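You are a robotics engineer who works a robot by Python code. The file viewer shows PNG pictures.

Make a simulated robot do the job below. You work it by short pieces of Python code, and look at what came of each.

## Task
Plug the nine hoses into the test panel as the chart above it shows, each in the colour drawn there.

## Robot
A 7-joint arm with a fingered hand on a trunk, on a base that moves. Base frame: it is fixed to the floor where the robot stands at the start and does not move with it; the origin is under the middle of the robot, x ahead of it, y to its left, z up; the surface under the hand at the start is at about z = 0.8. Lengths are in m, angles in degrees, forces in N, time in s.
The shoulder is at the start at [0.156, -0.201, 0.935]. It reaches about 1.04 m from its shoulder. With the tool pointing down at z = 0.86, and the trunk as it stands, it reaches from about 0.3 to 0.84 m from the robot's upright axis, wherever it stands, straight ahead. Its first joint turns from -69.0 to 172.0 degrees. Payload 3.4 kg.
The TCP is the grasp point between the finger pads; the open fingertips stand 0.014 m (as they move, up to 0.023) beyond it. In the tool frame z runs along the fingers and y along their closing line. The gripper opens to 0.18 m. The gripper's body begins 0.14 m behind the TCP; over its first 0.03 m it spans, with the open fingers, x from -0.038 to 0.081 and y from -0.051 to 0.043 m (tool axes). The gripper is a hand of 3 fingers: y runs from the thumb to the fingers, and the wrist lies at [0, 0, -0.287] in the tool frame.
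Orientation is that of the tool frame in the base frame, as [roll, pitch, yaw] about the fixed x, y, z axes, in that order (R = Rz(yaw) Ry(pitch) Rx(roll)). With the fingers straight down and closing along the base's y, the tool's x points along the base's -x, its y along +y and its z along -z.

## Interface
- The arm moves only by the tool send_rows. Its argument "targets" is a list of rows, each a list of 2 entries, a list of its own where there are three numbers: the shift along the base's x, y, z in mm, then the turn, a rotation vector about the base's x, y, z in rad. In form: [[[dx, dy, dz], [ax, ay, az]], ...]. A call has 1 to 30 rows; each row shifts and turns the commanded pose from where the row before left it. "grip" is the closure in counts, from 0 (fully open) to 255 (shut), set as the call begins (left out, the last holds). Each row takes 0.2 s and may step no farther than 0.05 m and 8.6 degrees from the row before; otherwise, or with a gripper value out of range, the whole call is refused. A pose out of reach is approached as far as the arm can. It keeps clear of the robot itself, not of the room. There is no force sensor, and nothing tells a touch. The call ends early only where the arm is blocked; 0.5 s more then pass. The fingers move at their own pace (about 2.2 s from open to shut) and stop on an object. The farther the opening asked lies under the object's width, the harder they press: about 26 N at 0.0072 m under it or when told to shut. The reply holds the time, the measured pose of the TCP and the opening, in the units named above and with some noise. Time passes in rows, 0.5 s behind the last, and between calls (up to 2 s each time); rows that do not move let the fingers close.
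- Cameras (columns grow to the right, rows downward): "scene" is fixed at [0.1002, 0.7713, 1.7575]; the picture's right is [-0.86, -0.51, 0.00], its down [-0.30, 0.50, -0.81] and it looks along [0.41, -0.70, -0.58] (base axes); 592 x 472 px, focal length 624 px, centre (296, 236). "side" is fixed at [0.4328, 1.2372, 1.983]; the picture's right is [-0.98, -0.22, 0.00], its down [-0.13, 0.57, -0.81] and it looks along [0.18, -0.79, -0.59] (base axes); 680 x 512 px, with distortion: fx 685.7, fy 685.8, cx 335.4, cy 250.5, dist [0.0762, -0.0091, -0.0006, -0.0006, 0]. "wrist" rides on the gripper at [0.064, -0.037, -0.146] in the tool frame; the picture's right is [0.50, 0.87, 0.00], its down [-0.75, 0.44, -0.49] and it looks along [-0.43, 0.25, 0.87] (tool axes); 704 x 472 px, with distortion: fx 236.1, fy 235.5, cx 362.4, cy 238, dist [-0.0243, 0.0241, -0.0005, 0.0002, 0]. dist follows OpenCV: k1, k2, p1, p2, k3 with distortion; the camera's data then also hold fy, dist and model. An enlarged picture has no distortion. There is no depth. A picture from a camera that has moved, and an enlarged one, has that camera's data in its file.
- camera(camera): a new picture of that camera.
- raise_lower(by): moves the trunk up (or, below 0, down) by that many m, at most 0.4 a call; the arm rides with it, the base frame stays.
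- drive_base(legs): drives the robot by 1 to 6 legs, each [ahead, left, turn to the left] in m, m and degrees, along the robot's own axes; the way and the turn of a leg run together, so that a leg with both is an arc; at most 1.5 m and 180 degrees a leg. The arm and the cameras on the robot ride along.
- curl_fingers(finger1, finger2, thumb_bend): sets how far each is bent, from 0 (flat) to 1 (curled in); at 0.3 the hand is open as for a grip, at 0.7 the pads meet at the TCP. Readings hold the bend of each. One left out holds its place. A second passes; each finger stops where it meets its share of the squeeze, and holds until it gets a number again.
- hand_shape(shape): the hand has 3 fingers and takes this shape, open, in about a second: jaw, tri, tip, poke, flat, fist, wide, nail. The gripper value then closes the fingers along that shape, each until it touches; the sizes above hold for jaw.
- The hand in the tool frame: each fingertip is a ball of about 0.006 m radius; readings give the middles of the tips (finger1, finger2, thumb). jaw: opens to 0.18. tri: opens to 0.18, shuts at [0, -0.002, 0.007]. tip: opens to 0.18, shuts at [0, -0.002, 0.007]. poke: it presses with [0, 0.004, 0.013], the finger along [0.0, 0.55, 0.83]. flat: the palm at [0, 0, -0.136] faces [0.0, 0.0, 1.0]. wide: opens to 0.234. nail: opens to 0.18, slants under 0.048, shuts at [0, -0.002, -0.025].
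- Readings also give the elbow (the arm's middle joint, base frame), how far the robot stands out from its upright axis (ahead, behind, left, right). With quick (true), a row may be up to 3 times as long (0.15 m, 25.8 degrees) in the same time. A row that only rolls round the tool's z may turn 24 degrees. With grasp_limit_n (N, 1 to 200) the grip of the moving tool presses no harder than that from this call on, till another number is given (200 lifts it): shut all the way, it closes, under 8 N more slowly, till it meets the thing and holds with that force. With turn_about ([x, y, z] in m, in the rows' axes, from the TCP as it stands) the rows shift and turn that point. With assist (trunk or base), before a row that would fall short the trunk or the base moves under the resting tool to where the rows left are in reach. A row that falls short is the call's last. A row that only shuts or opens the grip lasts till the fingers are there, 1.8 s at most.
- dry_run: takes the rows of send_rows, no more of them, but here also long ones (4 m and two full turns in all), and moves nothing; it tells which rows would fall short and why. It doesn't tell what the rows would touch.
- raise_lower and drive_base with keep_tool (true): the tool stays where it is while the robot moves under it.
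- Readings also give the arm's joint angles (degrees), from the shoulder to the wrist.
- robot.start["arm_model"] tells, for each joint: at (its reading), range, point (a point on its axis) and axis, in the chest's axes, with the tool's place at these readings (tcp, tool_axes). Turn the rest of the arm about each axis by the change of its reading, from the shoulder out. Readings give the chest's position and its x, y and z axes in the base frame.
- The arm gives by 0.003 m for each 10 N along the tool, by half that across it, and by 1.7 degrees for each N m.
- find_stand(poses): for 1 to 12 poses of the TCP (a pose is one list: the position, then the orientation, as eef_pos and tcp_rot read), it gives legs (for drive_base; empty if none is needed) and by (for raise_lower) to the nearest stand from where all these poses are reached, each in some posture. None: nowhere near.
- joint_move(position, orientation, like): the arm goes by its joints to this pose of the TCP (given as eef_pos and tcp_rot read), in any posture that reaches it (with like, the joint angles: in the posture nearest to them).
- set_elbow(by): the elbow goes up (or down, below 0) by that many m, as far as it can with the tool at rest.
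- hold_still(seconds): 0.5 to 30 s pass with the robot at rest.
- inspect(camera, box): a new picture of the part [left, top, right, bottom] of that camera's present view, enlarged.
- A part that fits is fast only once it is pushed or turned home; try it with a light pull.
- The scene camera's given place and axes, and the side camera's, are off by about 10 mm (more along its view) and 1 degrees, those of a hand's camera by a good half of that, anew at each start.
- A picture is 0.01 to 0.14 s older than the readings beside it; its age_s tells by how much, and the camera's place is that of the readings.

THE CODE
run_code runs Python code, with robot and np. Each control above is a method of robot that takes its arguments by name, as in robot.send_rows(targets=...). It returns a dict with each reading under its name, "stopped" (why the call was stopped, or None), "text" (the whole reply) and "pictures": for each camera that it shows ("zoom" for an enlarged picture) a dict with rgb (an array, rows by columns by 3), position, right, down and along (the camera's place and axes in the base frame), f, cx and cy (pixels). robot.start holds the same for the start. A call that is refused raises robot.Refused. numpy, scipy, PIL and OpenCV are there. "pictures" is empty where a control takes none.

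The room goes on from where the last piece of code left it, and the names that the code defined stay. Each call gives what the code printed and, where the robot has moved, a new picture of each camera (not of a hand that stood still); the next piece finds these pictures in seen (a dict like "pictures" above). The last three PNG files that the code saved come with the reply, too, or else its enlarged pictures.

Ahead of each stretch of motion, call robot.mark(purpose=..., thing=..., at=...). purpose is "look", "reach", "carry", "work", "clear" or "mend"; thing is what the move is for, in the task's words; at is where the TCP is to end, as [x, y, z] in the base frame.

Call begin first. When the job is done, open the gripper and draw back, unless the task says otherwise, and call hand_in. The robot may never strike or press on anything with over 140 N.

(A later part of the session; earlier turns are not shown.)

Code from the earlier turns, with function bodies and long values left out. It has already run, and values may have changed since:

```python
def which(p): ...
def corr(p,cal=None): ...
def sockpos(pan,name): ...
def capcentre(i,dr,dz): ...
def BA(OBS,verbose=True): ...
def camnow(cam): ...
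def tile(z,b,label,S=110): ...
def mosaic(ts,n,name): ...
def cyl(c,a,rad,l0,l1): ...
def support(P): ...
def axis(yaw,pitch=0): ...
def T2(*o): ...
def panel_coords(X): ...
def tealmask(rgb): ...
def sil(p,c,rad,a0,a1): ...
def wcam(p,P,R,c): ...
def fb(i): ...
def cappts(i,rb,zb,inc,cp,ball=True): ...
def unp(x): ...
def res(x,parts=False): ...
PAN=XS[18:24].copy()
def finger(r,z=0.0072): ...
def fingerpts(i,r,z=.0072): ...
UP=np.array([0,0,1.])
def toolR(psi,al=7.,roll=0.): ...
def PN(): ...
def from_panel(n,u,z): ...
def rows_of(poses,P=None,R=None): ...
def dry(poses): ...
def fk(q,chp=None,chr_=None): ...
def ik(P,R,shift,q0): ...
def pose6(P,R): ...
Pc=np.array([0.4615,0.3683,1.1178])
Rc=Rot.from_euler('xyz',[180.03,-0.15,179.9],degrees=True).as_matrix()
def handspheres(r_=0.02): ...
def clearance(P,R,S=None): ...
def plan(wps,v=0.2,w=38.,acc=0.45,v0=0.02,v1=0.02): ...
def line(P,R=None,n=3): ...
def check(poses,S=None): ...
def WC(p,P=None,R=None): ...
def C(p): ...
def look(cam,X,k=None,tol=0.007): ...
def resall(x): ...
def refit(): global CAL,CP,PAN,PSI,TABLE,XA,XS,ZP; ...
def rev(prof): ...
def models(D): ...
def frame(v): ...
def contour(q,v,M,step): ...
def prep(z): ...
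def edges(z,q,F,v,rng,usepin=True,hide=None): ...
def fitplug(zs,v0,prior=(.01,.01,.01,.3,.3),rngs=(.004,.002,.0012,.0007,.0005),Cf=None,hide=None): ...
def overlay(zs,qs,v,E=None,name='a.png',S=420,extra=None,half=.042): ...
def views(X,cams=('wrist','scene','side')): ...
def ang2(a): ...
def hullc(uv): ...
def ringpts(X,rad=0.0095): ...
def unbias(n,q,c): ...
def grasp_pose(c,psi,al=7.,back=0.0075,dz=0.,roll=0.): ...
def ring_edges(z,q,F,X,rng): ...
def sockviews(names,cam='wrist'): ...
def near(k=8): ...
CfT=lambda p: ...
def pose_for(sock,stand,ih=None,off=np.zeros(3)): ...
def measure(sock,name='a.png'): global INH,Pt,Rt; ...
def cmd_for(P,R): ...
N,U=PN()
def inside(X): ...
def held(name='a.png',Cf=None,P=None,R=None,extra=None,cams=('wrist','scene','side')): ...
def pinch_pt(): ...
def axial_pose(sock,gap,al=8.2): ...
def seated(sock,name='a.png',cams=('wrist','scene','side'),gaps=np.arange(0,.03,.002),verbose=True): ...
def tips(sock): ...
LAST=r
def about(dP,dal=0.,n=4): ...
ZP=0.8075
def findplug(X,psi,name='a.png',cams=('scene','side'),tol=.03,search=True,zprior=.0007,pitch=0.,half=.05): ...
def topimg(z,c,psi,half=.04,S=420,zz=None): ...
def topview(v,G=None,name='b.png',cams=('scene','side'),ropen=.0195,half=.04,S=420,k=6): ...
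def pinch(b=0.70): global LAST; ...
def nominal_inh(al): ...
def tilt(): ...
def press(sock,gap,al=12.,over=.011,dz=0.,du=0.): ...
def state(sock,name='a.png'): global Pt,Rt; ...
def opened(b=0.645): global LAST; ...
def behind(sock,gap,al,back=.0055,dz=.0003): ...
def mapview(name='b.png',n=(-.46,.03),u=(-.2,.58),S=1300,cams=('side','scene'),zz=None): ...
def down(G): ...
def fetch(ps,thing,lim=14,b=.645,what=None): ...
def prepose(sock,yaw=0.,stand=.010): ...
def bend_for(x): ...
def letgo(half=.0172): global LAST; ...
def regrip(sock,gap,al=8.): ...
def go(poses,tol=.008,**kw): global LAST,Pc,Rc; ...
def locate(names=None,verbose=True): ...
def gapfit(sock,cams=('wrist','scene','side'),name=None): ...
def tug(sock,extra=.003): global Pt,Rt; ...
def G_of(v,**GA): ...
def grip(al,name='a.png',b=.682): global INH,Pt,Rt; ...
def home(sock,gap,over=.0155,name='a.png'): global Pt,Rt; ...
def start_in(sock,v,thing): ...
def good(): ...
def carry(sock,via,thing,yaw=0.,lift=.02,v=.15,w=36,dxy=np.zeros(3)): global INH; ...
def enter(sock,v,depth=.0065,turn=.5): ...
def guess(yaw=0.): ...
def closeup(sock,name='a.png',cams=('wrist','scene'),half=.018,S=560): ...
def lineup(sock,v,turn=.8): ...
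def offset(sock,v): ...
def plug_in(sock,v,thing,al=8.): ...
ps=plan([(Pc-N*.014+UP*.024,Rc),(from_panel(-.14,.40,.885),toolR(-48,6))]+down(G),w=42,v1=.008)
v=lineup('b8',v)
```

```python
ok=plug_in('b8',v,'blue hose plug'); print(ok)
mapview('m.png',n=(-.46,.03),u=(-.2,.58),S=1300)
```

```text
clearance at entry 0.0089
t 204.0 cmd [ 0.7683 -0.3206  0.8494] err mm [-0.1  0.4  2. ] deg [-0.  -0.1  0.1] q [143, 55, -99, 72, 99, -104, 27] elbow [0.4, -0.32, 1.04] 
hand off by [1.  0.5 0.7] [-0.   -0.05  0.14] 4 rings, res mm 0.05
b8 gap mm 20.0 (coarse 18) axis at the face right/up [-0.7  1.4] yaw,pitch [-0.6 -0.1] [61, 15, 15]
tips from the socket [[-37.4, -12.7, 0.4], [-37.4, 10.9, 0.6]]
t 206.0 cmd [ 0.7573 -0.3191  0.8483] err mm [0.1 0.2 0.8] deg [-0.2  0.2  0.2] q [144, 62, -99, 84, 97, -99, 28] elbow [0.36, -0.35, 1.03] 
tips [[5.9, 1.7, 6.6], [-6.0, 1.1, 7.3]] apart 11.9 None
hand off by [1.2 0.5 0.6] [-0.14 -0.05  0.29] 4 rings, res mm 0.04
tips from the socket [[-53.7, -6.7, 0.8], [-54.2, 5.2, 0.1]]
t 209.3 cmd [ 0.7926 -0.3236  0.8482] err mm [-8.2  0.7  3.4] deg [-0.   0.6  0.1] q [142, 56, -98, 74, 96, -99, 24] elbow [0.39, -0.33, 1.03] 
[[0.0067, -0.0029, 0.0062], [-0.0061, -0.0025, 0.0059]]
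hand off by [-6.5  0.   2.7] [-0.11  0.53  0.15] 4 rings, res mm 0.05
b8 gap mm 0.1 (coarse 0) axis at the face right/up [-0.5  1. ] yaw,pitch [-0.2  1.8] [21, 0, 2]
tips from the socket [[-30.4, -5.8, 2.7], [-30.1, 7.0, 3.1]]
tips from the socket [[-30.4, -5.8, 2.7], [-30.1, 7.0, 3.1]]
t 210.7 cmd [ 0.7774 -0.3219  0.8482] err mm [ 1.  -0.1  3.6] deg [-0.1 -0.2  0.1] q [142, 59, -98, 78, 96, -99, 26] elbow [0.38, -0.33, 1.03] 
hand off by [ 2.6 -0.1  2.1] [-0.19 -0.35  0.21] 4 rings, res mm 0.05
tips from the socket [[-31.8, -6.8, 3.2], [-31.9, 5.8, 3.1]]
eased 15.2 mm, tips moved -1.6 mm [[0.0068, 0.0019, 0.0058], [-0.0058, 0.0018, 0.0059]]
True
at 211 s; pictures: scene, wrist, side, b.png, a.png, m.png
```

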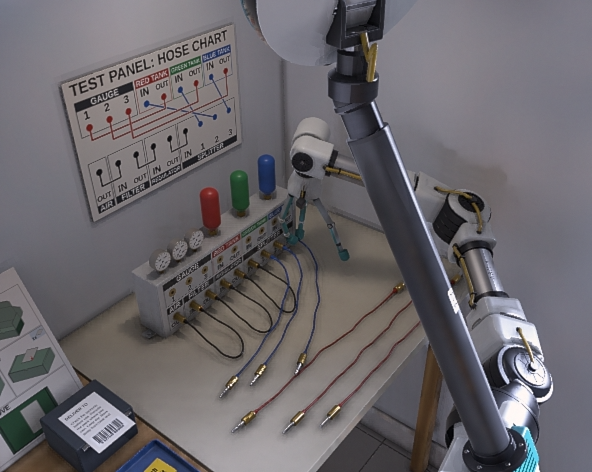

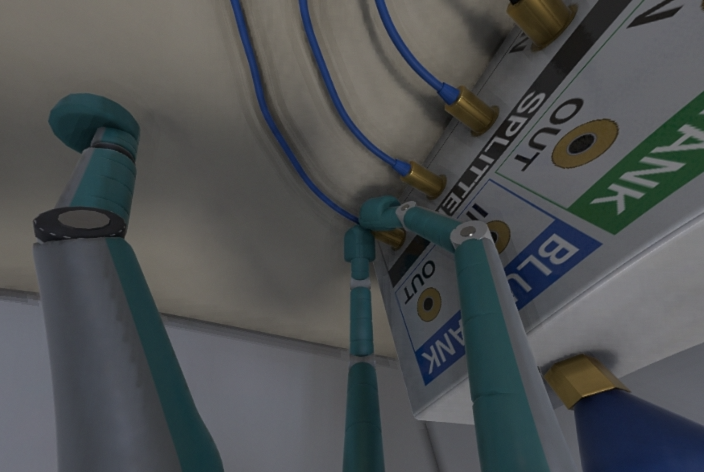

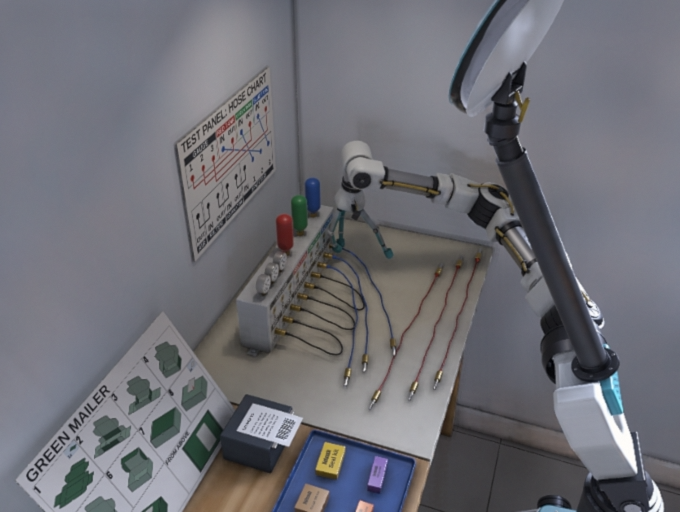

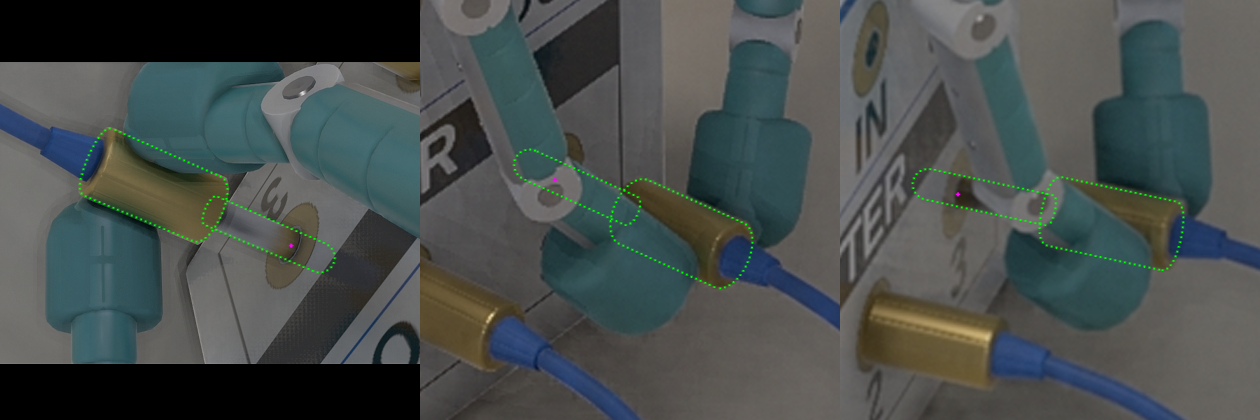

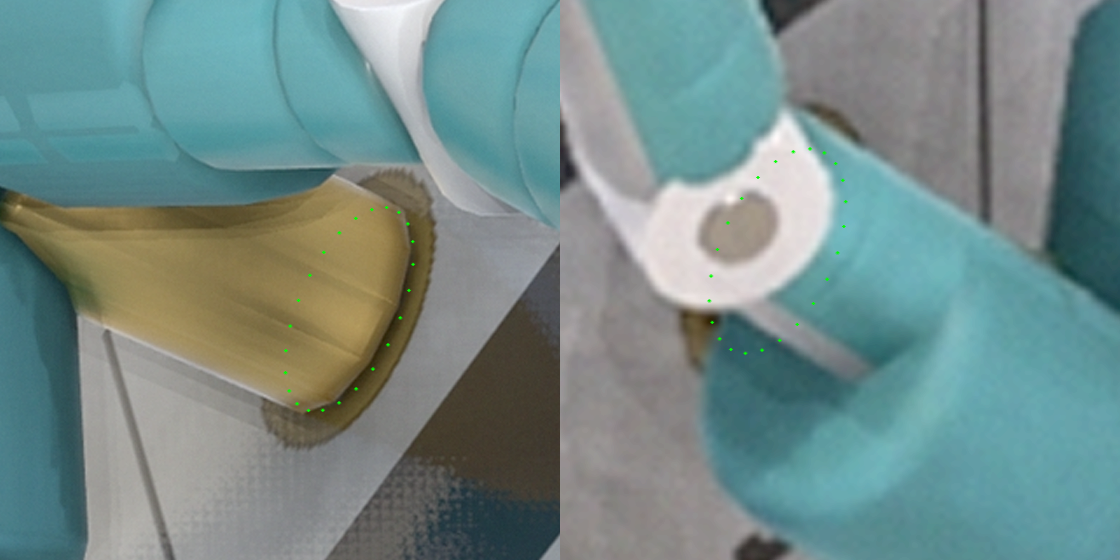

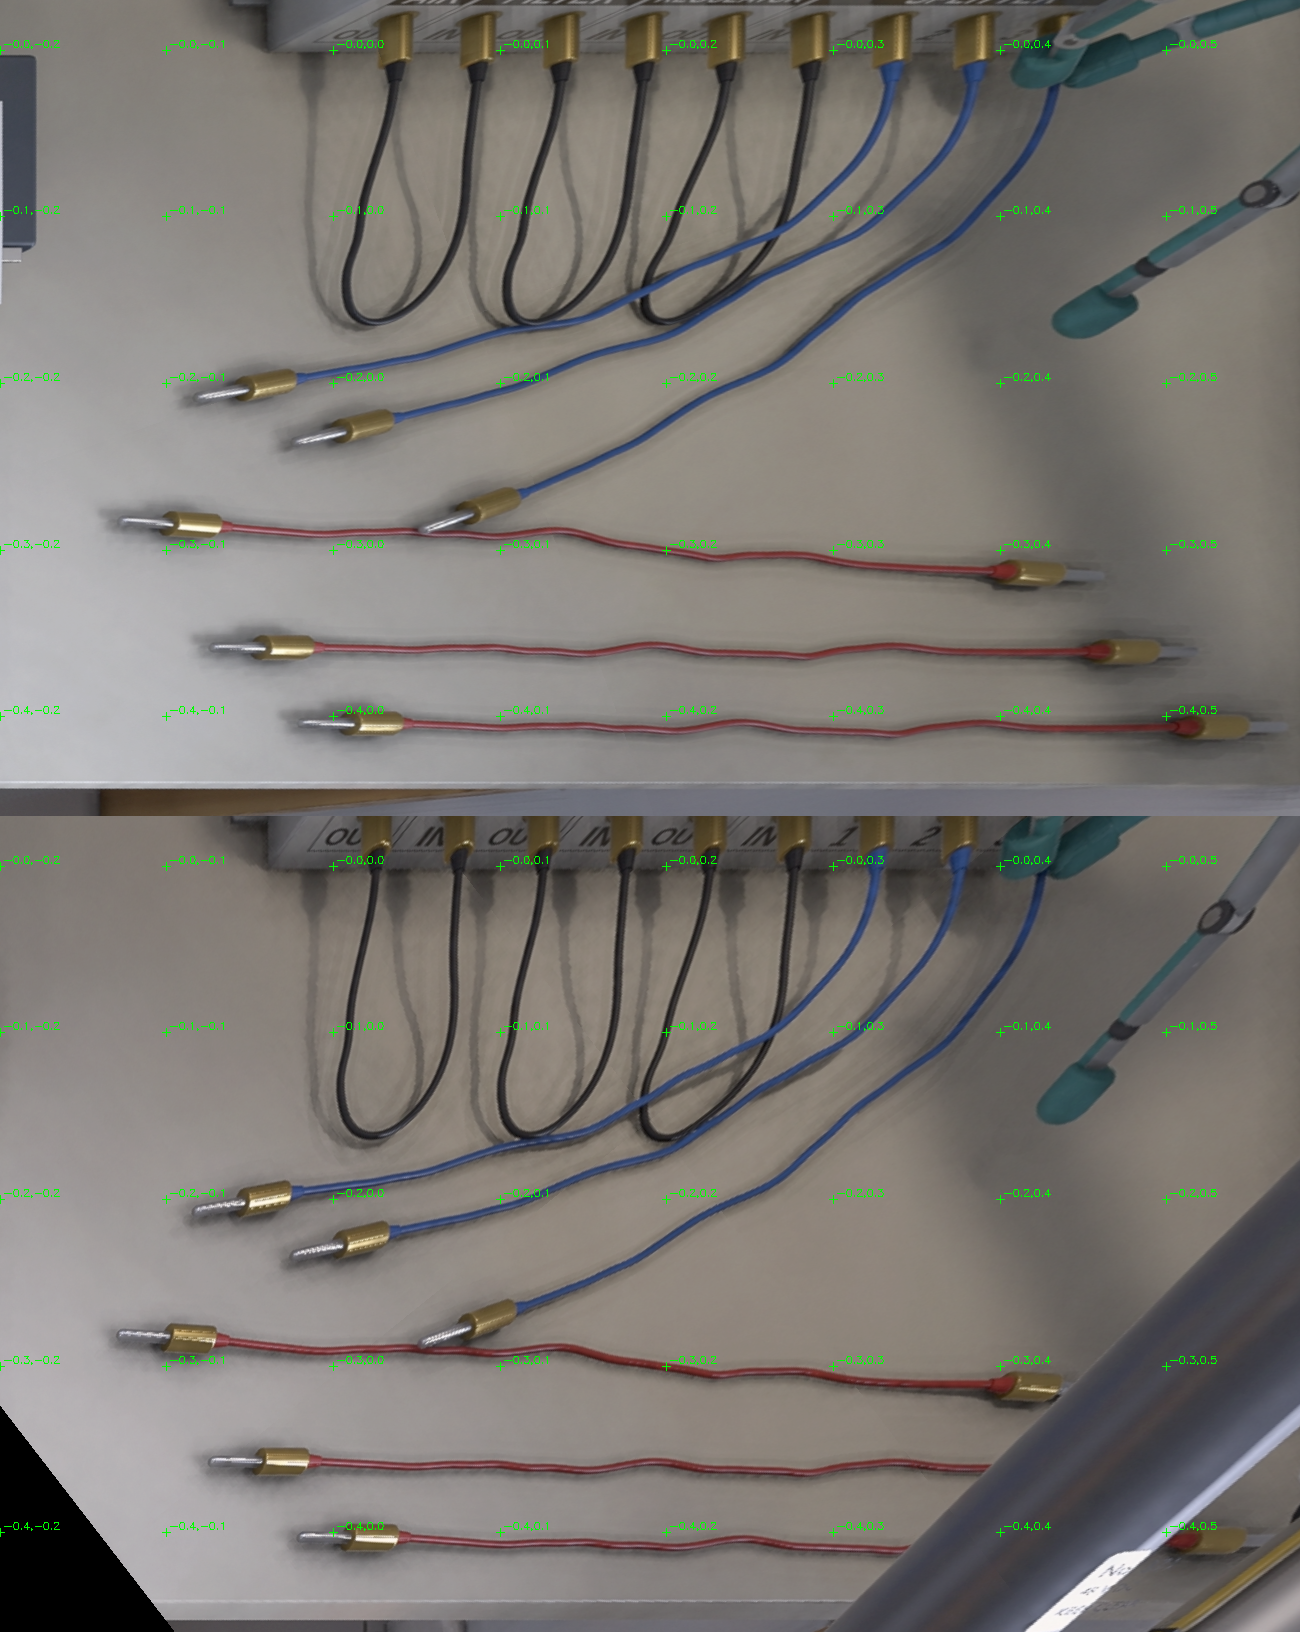

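```python
v=findplug(from_panel(-.274,.097,ZP),106,tol=.015,name='c.png')
GA=dict(al=5.,roll=0.,dz=-.0007,back=.005); G=G_of(v,**GA)
topview(v,G,half=.05,k=6,S=520)
mapview('m.png',n=(-.32,-.23),u=(.04,.16),S=900,zz=0.8025)
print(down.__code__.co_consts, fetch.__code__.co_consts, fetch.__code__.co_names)
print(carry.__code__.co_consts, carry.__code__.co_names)
for al in (0,3,5,8):
    print(al,[round(clearance(sockpos(s)-N*.047+UP*.007,toolR(-6.7,al))[0],4) for s in ('t0','t1','t2','t3','t4','t5','t6','t7','t8')], [round(clearance(sockpos(s)-N*.034+UP*.007,toolR(-6.7,al))[0],4) for s in ('t0','t3','t5','t7')])
```

```text
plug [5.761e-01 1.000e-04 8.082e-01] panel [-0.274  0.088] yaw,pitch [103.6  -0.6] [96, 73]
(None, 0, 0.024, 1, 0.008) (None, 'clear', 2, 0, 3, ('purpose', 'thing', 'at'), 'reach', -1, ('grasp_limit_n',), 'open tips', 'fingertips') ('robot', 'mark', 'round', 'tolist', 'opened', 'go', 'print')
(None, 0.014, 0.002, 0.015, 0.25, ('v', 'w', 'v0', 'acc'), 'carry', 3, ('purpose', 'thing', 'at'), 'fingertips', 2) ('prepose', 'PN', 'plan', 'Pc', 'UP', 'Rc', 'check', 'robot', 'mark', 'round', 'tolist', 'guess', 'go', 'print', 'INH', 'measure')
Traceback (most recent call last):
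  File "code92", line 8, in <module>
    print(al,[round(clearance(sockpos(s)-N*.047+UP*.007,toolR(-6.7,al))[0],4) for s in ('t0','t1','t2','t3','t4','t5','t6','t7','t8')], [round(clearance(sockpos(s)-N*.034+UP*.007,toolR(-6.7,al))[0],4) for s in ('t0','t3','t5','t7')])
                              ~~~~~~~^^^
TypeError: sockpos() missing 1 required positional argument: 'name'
at 211 s; pictures: c.png, b.png, m.png
```

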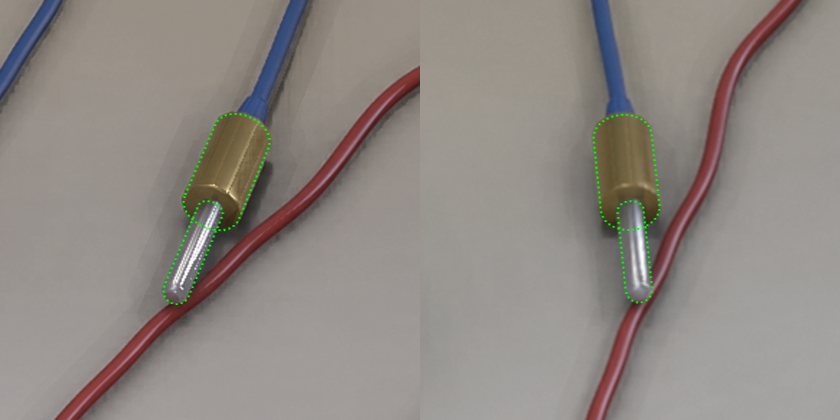

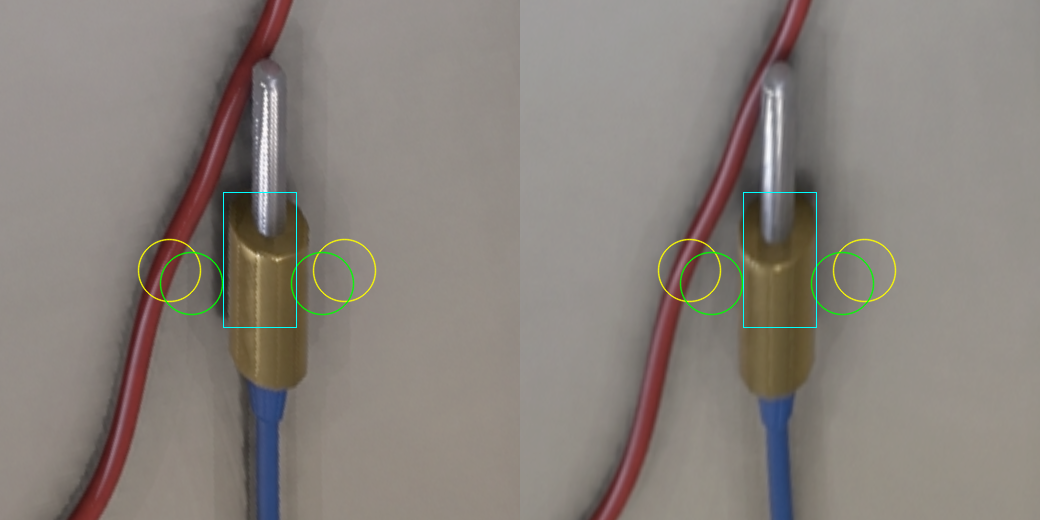

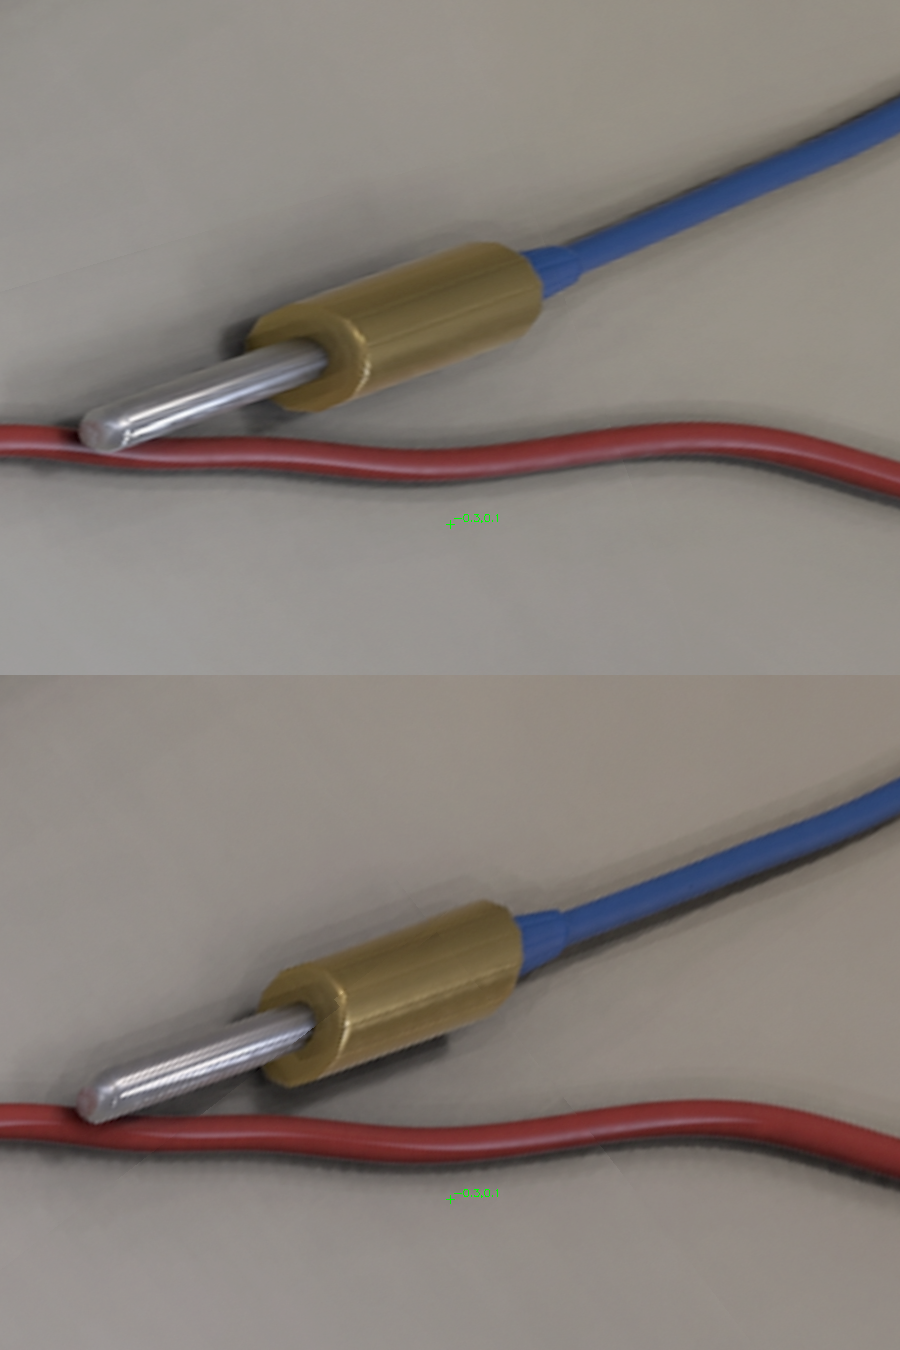

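```python
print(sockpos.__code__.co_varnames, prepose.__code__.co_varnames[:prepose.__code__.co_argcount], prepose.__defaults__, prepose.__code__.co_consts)
sp=lambda s: sockpos(PAN,s)
print(sp('t7'), clearance(sp('t7')-N*.047+UP*.007,toolR(-6.7,5)))
for al in (0,3,5,8):
    print(al,[round(float(clearance(sp(s)-N*.047+UP*.007,toolR(-6.7,al))[0]),4) for s in ('t0','t1','t2','t3','t4','t5','t6','t7','t8')], [round(float(clearance(sp(s)-N*.034+UP*.007,toolR(-6.7,al))[0]),4) for s in ('t0','t3','t5','t7')])
a=np.array([np.cos(v[3]),np.sin(v[3]),0]); rgt=np.cross(a,UP)
GA=dict(al=5.,roll=0.,dz=-.0007,back=.006); G=G_of(v,**GA); G=(G[0]+rgt*.0008,G[1])
ps=plan([(Pc-N*.014+UP*.026,Rc),(from_panel(-.15,.27,.895),toolR(48,6)),(G[0]-a*.02+UP*.03,G[1]),(G[0]-a*.010+UP*.004,G[1]),G],w=42,v1=.008)
print(check(ps))
for p in ps: print(np.round(panel_coords(p[0])*1000,1), np.round(np.degrees(np.arctan2(p[1][1,1],p[1][0,1])),1))
```

```text
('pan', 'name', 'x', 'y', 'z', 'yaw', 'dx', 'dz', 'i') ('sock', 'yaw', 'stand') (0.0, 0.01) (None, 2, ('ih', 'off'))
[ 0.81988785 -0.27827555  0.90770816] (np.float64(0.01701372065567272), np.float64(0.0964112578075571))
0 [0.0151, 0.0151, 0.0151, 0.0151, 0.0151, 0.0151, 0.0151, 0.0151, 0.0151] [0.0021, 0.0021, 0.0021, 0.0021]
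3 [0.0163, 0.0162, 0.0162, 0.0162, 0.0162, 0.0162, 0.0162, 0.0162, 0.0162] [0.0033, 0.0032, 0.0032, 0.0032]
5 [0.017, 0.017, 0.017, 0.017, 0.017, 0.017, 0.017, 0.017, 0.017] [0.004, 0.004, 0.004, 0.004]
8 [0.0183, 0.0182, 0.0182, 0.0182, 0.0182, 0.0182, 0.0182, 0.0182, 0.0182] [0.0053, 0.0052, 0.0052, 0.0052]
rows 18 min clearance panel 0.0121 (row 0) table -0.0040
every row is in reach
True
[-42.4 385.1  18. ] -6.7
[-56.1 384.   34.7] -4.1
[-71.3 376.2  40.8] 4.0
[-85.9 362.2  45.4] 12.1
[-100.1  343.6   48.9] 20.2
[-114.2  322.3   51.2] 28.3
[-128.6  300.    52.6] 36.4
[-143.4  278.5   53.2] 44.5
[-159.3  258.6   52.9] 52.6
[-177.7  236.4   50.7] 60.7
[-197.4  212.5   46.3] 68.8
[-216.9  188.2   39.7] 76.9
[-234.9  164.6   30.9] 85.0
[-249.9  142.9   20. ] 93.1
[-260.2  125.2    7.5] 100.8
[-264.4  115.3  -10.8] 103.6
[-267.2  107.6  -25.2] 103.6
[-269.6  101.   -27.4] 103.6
at 211 s; pictures: scene, wrist, side
```

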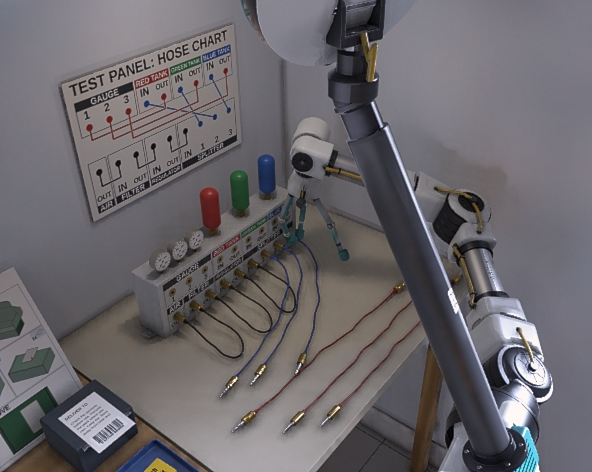

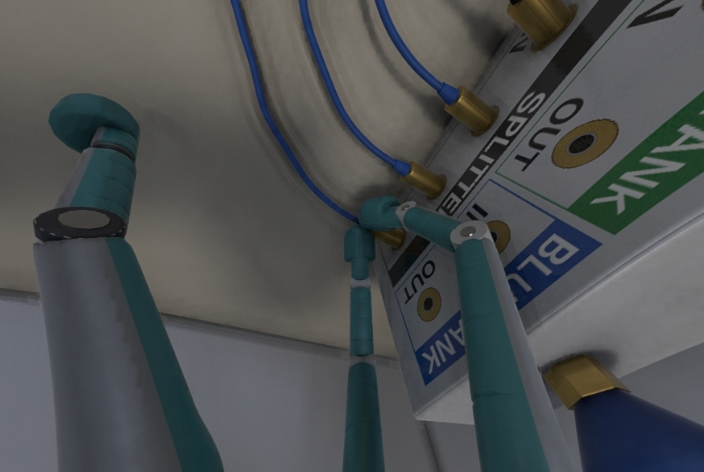

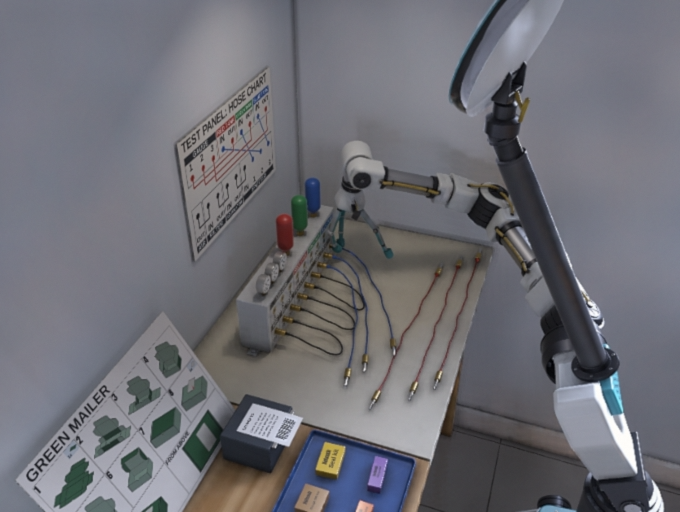

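```python
ps2=ps[:-2]+[((ps[-3][0]*.35+ps[-2][0]*.65),G[1]),(G[0]-a*.005+UP*.001,G[1]),G]
fetch(ps2,'blue hose plug',b=.654,what=None)
v=grip(5,'b.png'); gapfit('b8',cams=('scene','side'))
print(good())
```

```text
t 216.3 cmd [ 0.5795 -0.013   0.8143] err mm [-0.3 -0.8  0.4] deg [ 0.1 -0.1  0.2] q [145, 59, -90, 128, 118, -95, -32] elbow [0.38, -0.33, 1.04] 
open tips [[0.0161, 0.0087, 0.0074], [-0.015, 0.0088, 0.0071], [-0.0005, -0.1377, -0.0147]]
tips [[11.8, 6.1, 8.0], [-10.9, 4.7, 7.7]] apart 22.7 None
held [ 0.577  -0.0034  0.8075] [103.4   1.4] [87, 61, 47] in hand [0.8 9.6 7.7] [-0.002  0.998  0.063]
pinch behind the middle 4.2 mm, axis below the tips -0.4 mm
b8 gap mm, score {'scene': (np.float64(-2.0), np.float32(0.0)), 'side': (np.float64(-1.2), np.float32(0.12))}
True
at 218 s; pictures: scene, wrist, side, b.png
```

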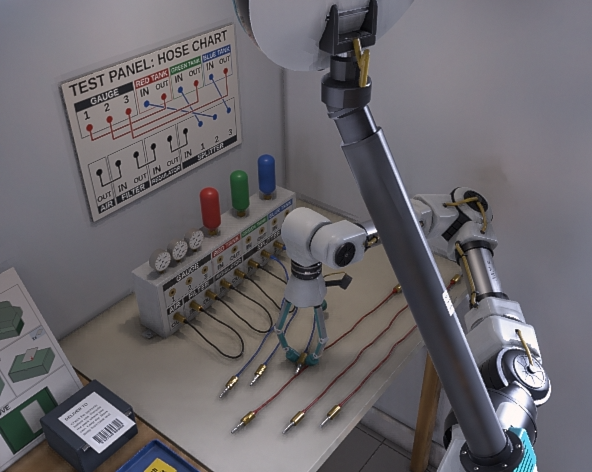

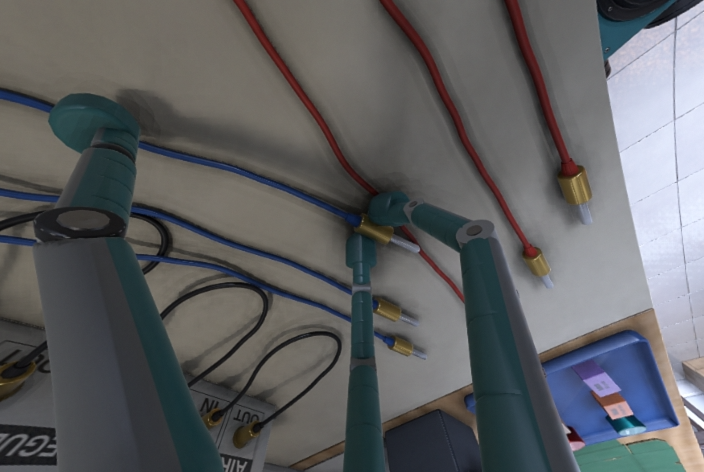

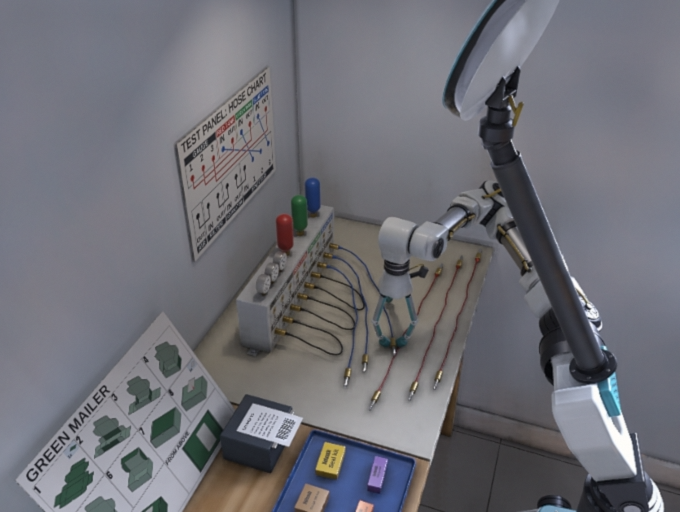

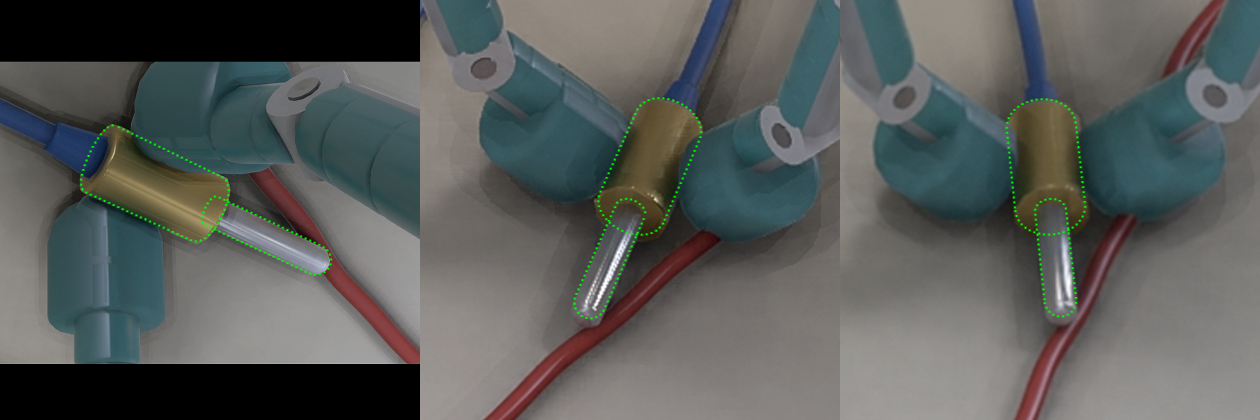

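```python
v=carry('t7',[(from_panel(-.235,.165,.868),toolR(66,4)),(from_panel(-.145,.29,.908),toolR(18,4))],'blue hose plug',yaw=2,lift=.02)
```

```text
rows 20 min clearance panel 0.0314 (row 19) table 0.0042
every row is in reach
t 222.0 cmd [ 0.7562 -0.2711  0.9167] err mm [0.3 0.1 0.7] deg [-0.4 -0.   0.1] q [150, 51, -100, 73, 104, -110, 31] elbow [0.4, -0.3, 1.07] 
[[0.0111, 0.007, 0.0085], [-0.012, 0.0051, 0.0077]]
hand off by [ 0.6 -0.7  0.6] [-0.43  0.18  0.18] 5 rings, res mm 0.03
held [ 0.7678 -0.2745  0.908 ] [-16.1   1. ] [91, 27, 32] in hand [-1.  11.1  9.5] [-0.133  0.991  0.004]
tip in/right/up mm [-10.5   9.3   1.1] yaw,pitch [-9.5  1. ]
at 222 s; pictures: scene, wrist, side, a.png
```

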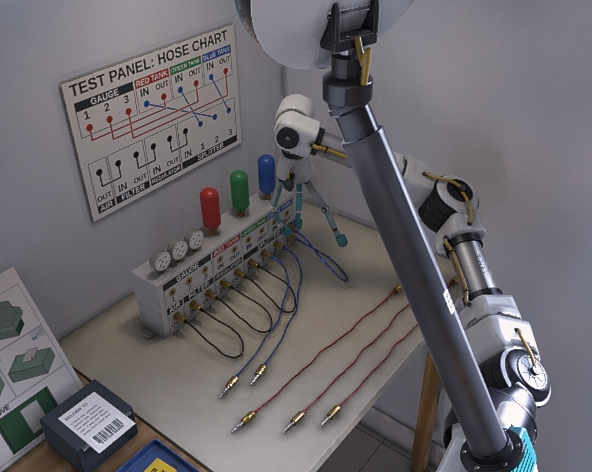

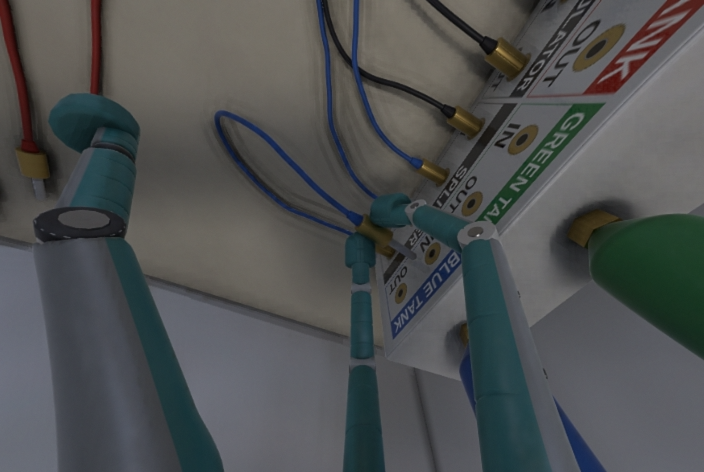

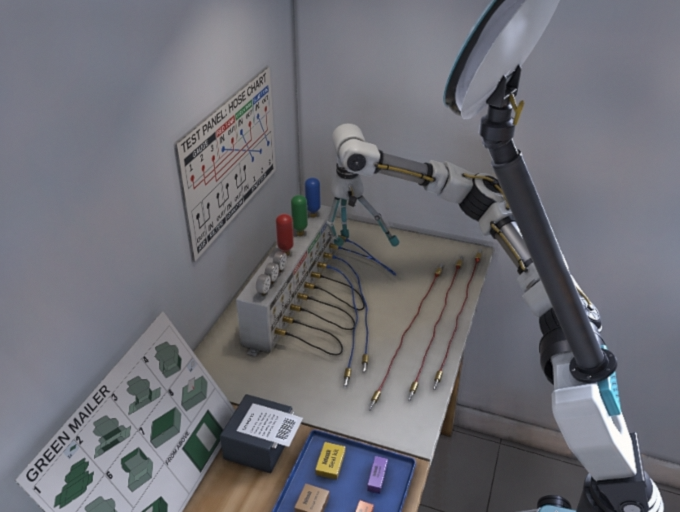

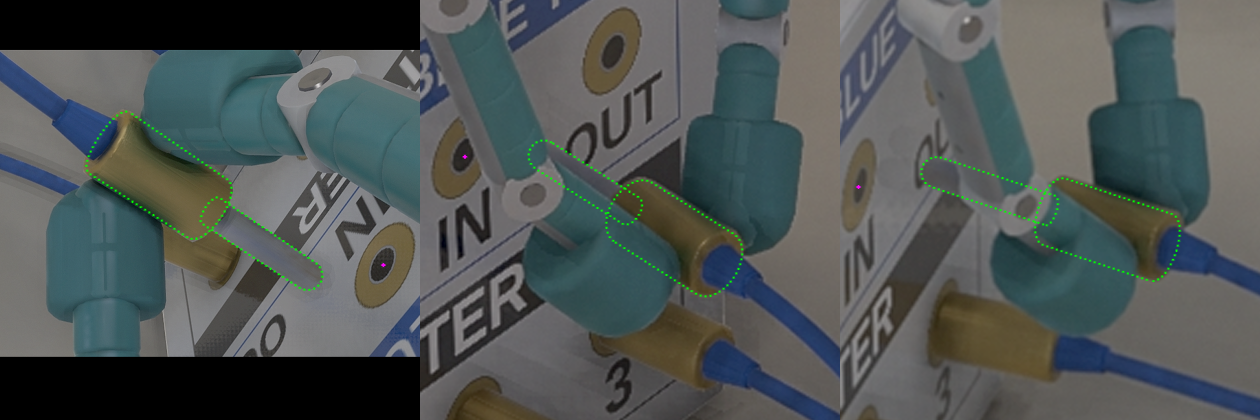

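```python
v=lineup('t7',v); print(offset('t7',v))
```

```text
clearance at entry 0.0135
t 223.5 cmd [ 0.7632 -0.2695  0.9163] err mm [ 0.2 -0.7 -0.1] deg [-0.1  0.1  0.1] q [149, 50, -100, 71, 104, -109, 23] elbow [0.41, -0.3, 1.08] 
hand off by [ 1.1 -1.1 -0.2] [-0.16  0.28  0.17] 5 rings, res mm 0.03
held [ 0.7756 -0.2719  0.9071] [-9.7  0.7] [85, 21, 32] in hand [-1.1 11.2  9.2] [-0.152  0.988  0.006]
tip in/right/up mm [-2.4  1.  -0.1] yaw,pitch [-3.   0.7]
(np.float64(0.0014413623431037328), np.float64(3.123322173054734))
at 224 s; pictures: scene, wrist, side, c.png
```

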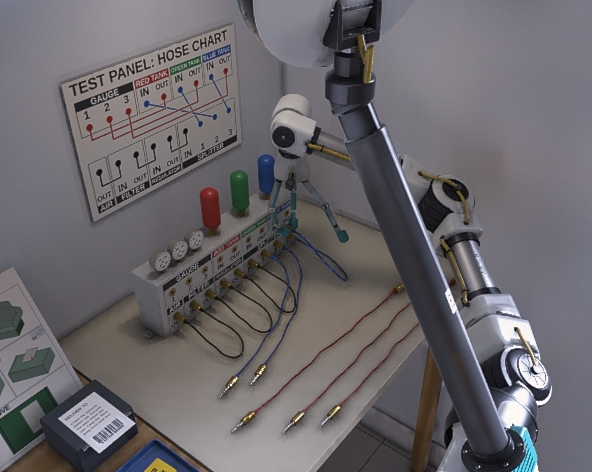

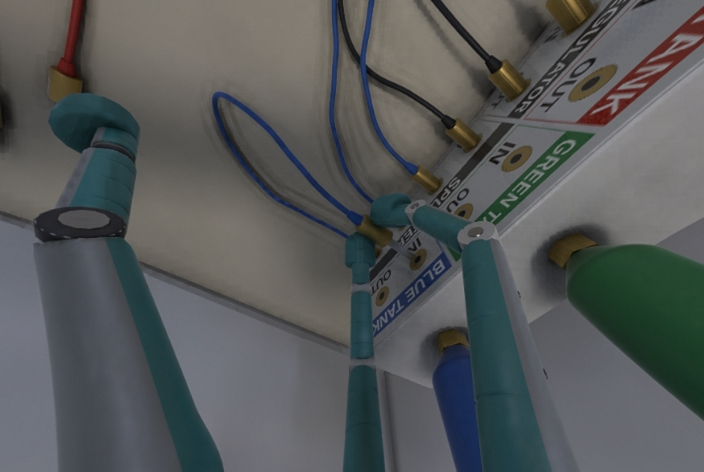

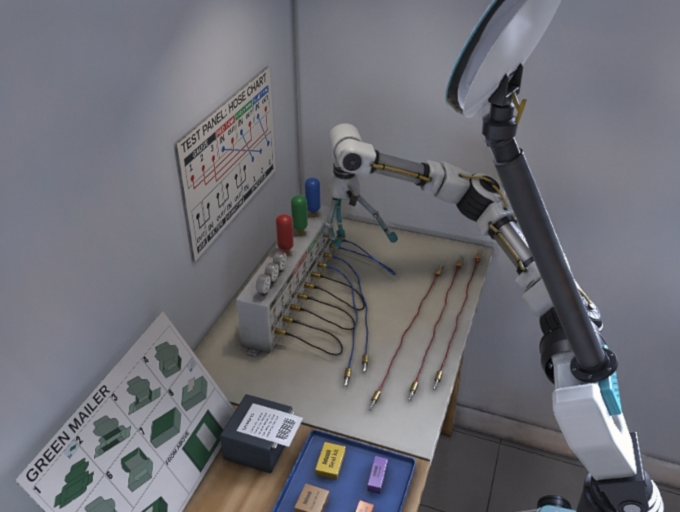

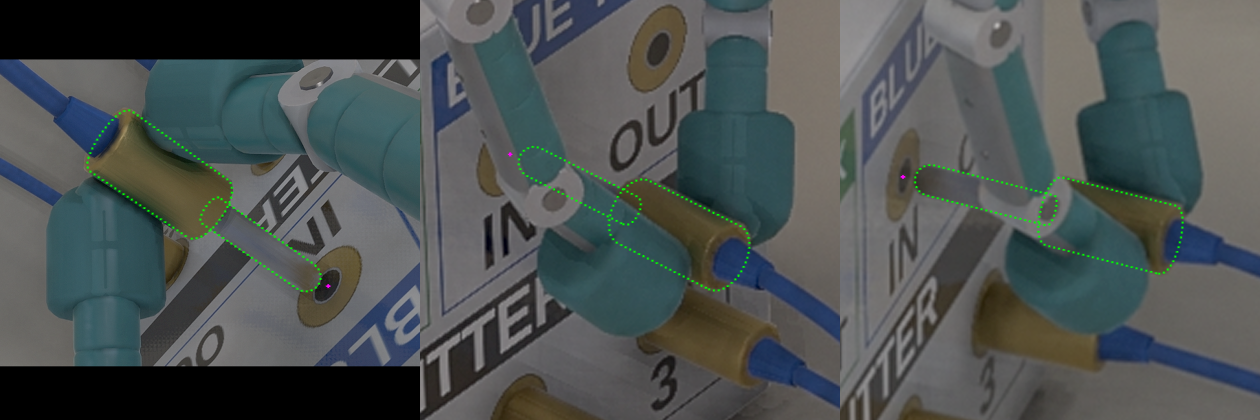

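```python
ok=plug_in('t7',v,'blue hose plug'); print(ok)
v=findplug(from_panel(-.20,-.046,ZP),95,tol=.015,name='c.png')
```

```text
clearance at entry 0.0133
t 225.1 cmd [ 0.7759 -0.2721  0.9175] err mm [-0.7  0.1  0.4] deg [-0.   0.2  0. ] q [148, 47, -99, 66, 103, -110, 19] elbow [0.42, -0.29, 1.08] 
hand off by [ 0.4 -0.2  0.1] [0.03 0.34 0.15] 5 rings, res mm 0.04
t7 gap mm 20.6 (coarse 20) axis at the face right/up [-0.7  1.4] yaw,pitch [-1.5 -0.2] [65, 18, 16]
tips from the socket [[-38.3, -13.3, 2.1], [-38.7, 10.1, 1.7]]
t 227.4 cmd [ 0.7623 -0.2713  0.9143] err mm [-0.4 -0.6 -0.1] deg [-0.3 -0.1  0.2] q [150, 56, -98, 82, 100, -104, 32] elbow [0.38, -0.32, 1.06] 
tips [[7.2, 1.9, 8.3], [-5.3, 2.2, 7.1]] apart 12.6 None
hand off by [ 0.2 -0.6  0.4] [-0.23  0.27  0.11] 5 rings, res mm 0.04
tips from the socket [[-54.7, -6.8, -1.0], [-54.5, 5.7, 0.3]]
t 231.3 cmd [ 0.7982 -0.2758  0.9146] err mm [-5.9  1.4  4. ] deg [-0.   0.6 -0. ] q [149, 50, -100, 71, 101, -104, 27] elbow [0.41, -0.3, 1.07] 
[[0.0062, -0.0036, 0.0053], [-0.0057, -0.0043, 0.0052]]
hand off by [-5.4  0.6  3.7] [-0.15  0.76  0.11] 4 rings, res mm 0.03
t7 gap mm 0.1 (coarse 0) axis at the face right/up [-0.5  0.9] yaw,pitch [0.8 1.2] [20, 0, 3]
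tips from the socket [[-30.2, -6.1, 4.9], [-30.9, 5.8, 5.0]]
tips from the socket [[-30.2, -6.1, 4.9], [-30.9, 5.8, 5.0]]
t 232.5 cmd [ 0.7829 -0.274   0.9146] err mm [-1.3  1.   4.3] deg [-0.2  0.   0.1] q [150, 52, -100, 75, 101, -104, 29] elbow [0.4, -0.3, 1.07] 
hand off by [1.  0.4 3.9] [-0.22  0.16  0.17] 5 rings, res mm 0.03
tips from the socket [[-31.6, -5.8, 3.8], [-31.4, 6.3, 3.2]]
eased 15.4 mm, tips moved -1.0 mm [[0.0054, 0.0037, 0.0076], [-0.0067, 0.0038, 0.0082]]
True
plug [0.6634 0.1241 0.8082] panel [-0.202 -0.045] yaw,pitch [96.2  2.3] [107, 79]
at 233 s; pictures: scene, wrist, side, b.png, a.png, c.png
```

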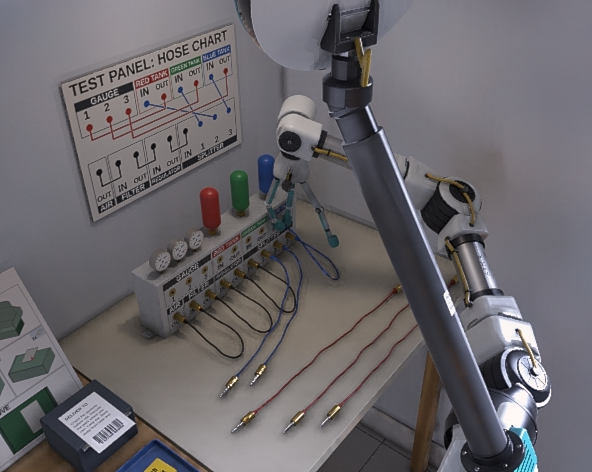

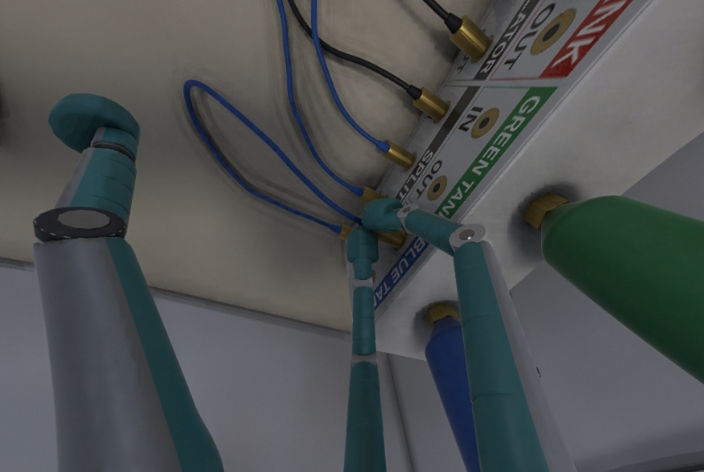

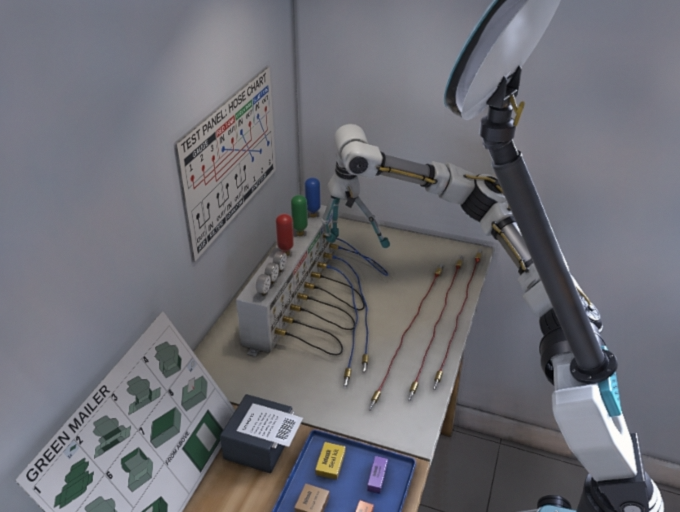

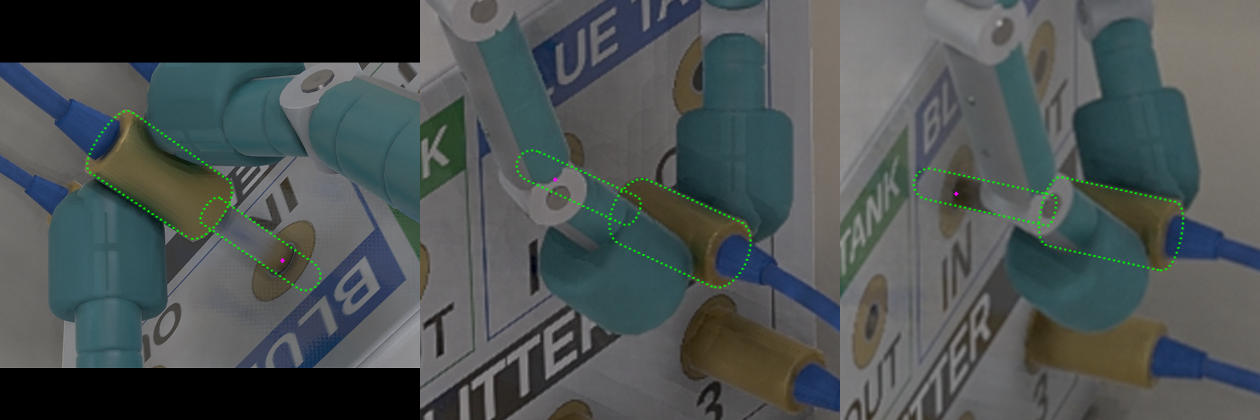

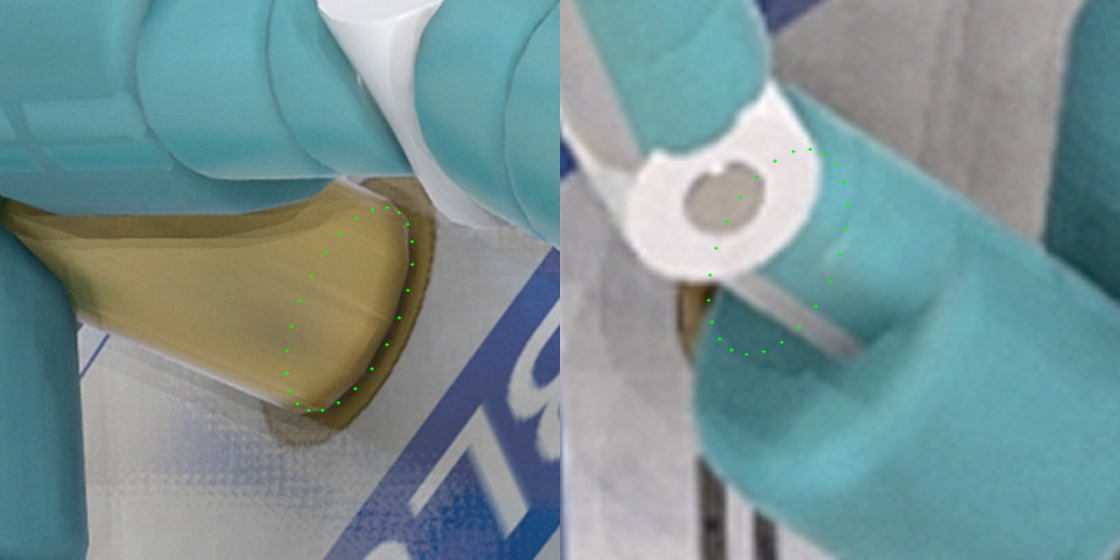

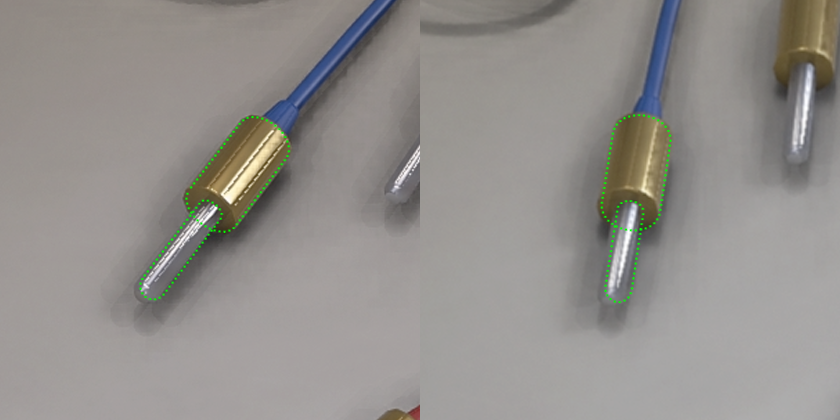

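```python
GA=dict(al=3.,roll=0.,dz=-.0007,back=.0055); G=G_of(v,**GA)
ps=plan([(Pc-N*.014+UP*.022,Rc),(from_panel(-.135,.19,.925),toolR(42,5))]+down(G),w=42,v1=.008)
if check(ps):
    fetch(ps,'blue hose plug',what=None)
    v=grip(3,'b.png'); gapfit('t7',cams=('scene','side'))
    print(good())
```

```text
rows 17 min clearance panel 0.0146 (row 0) table -0.0042
every row is in reach
t 238.3 cmd [0.6641 0.1113 0.8146] err mm [-0.2  0.7  0.7] deg [ 0.  -0.1  0.2] q [138, 36, -89, 111, 112, -93, -20] elbow [0.48, -0.22, 1.06] 
open tips [[0.0172, 0.0106, 0.008], [-0.0171, 0.0101, 0.0067], [-0.0005, -0.1377, -0.0147]]
tips [[10.3, 4.9, 8.3], [-12.1, 5.7, 7.9]] apart 22.4 None
held [0.6638 0.1214 0.8074] [94.   0.6] [84, 62, 51] in hand [-0.1 10.   7.7] [-0.037  0.998  0.042]
pinch behind the middle 4.7 mm, axis below the tips -0.6 mm
t7 gap mm, score {'scene': (np.float64(0.0), np.float32(0.11)), 'side': (np.float64(-1.2), np.float32(0.12))}
True
at 240 s; pictures: scene, wrist, side, b.png
```

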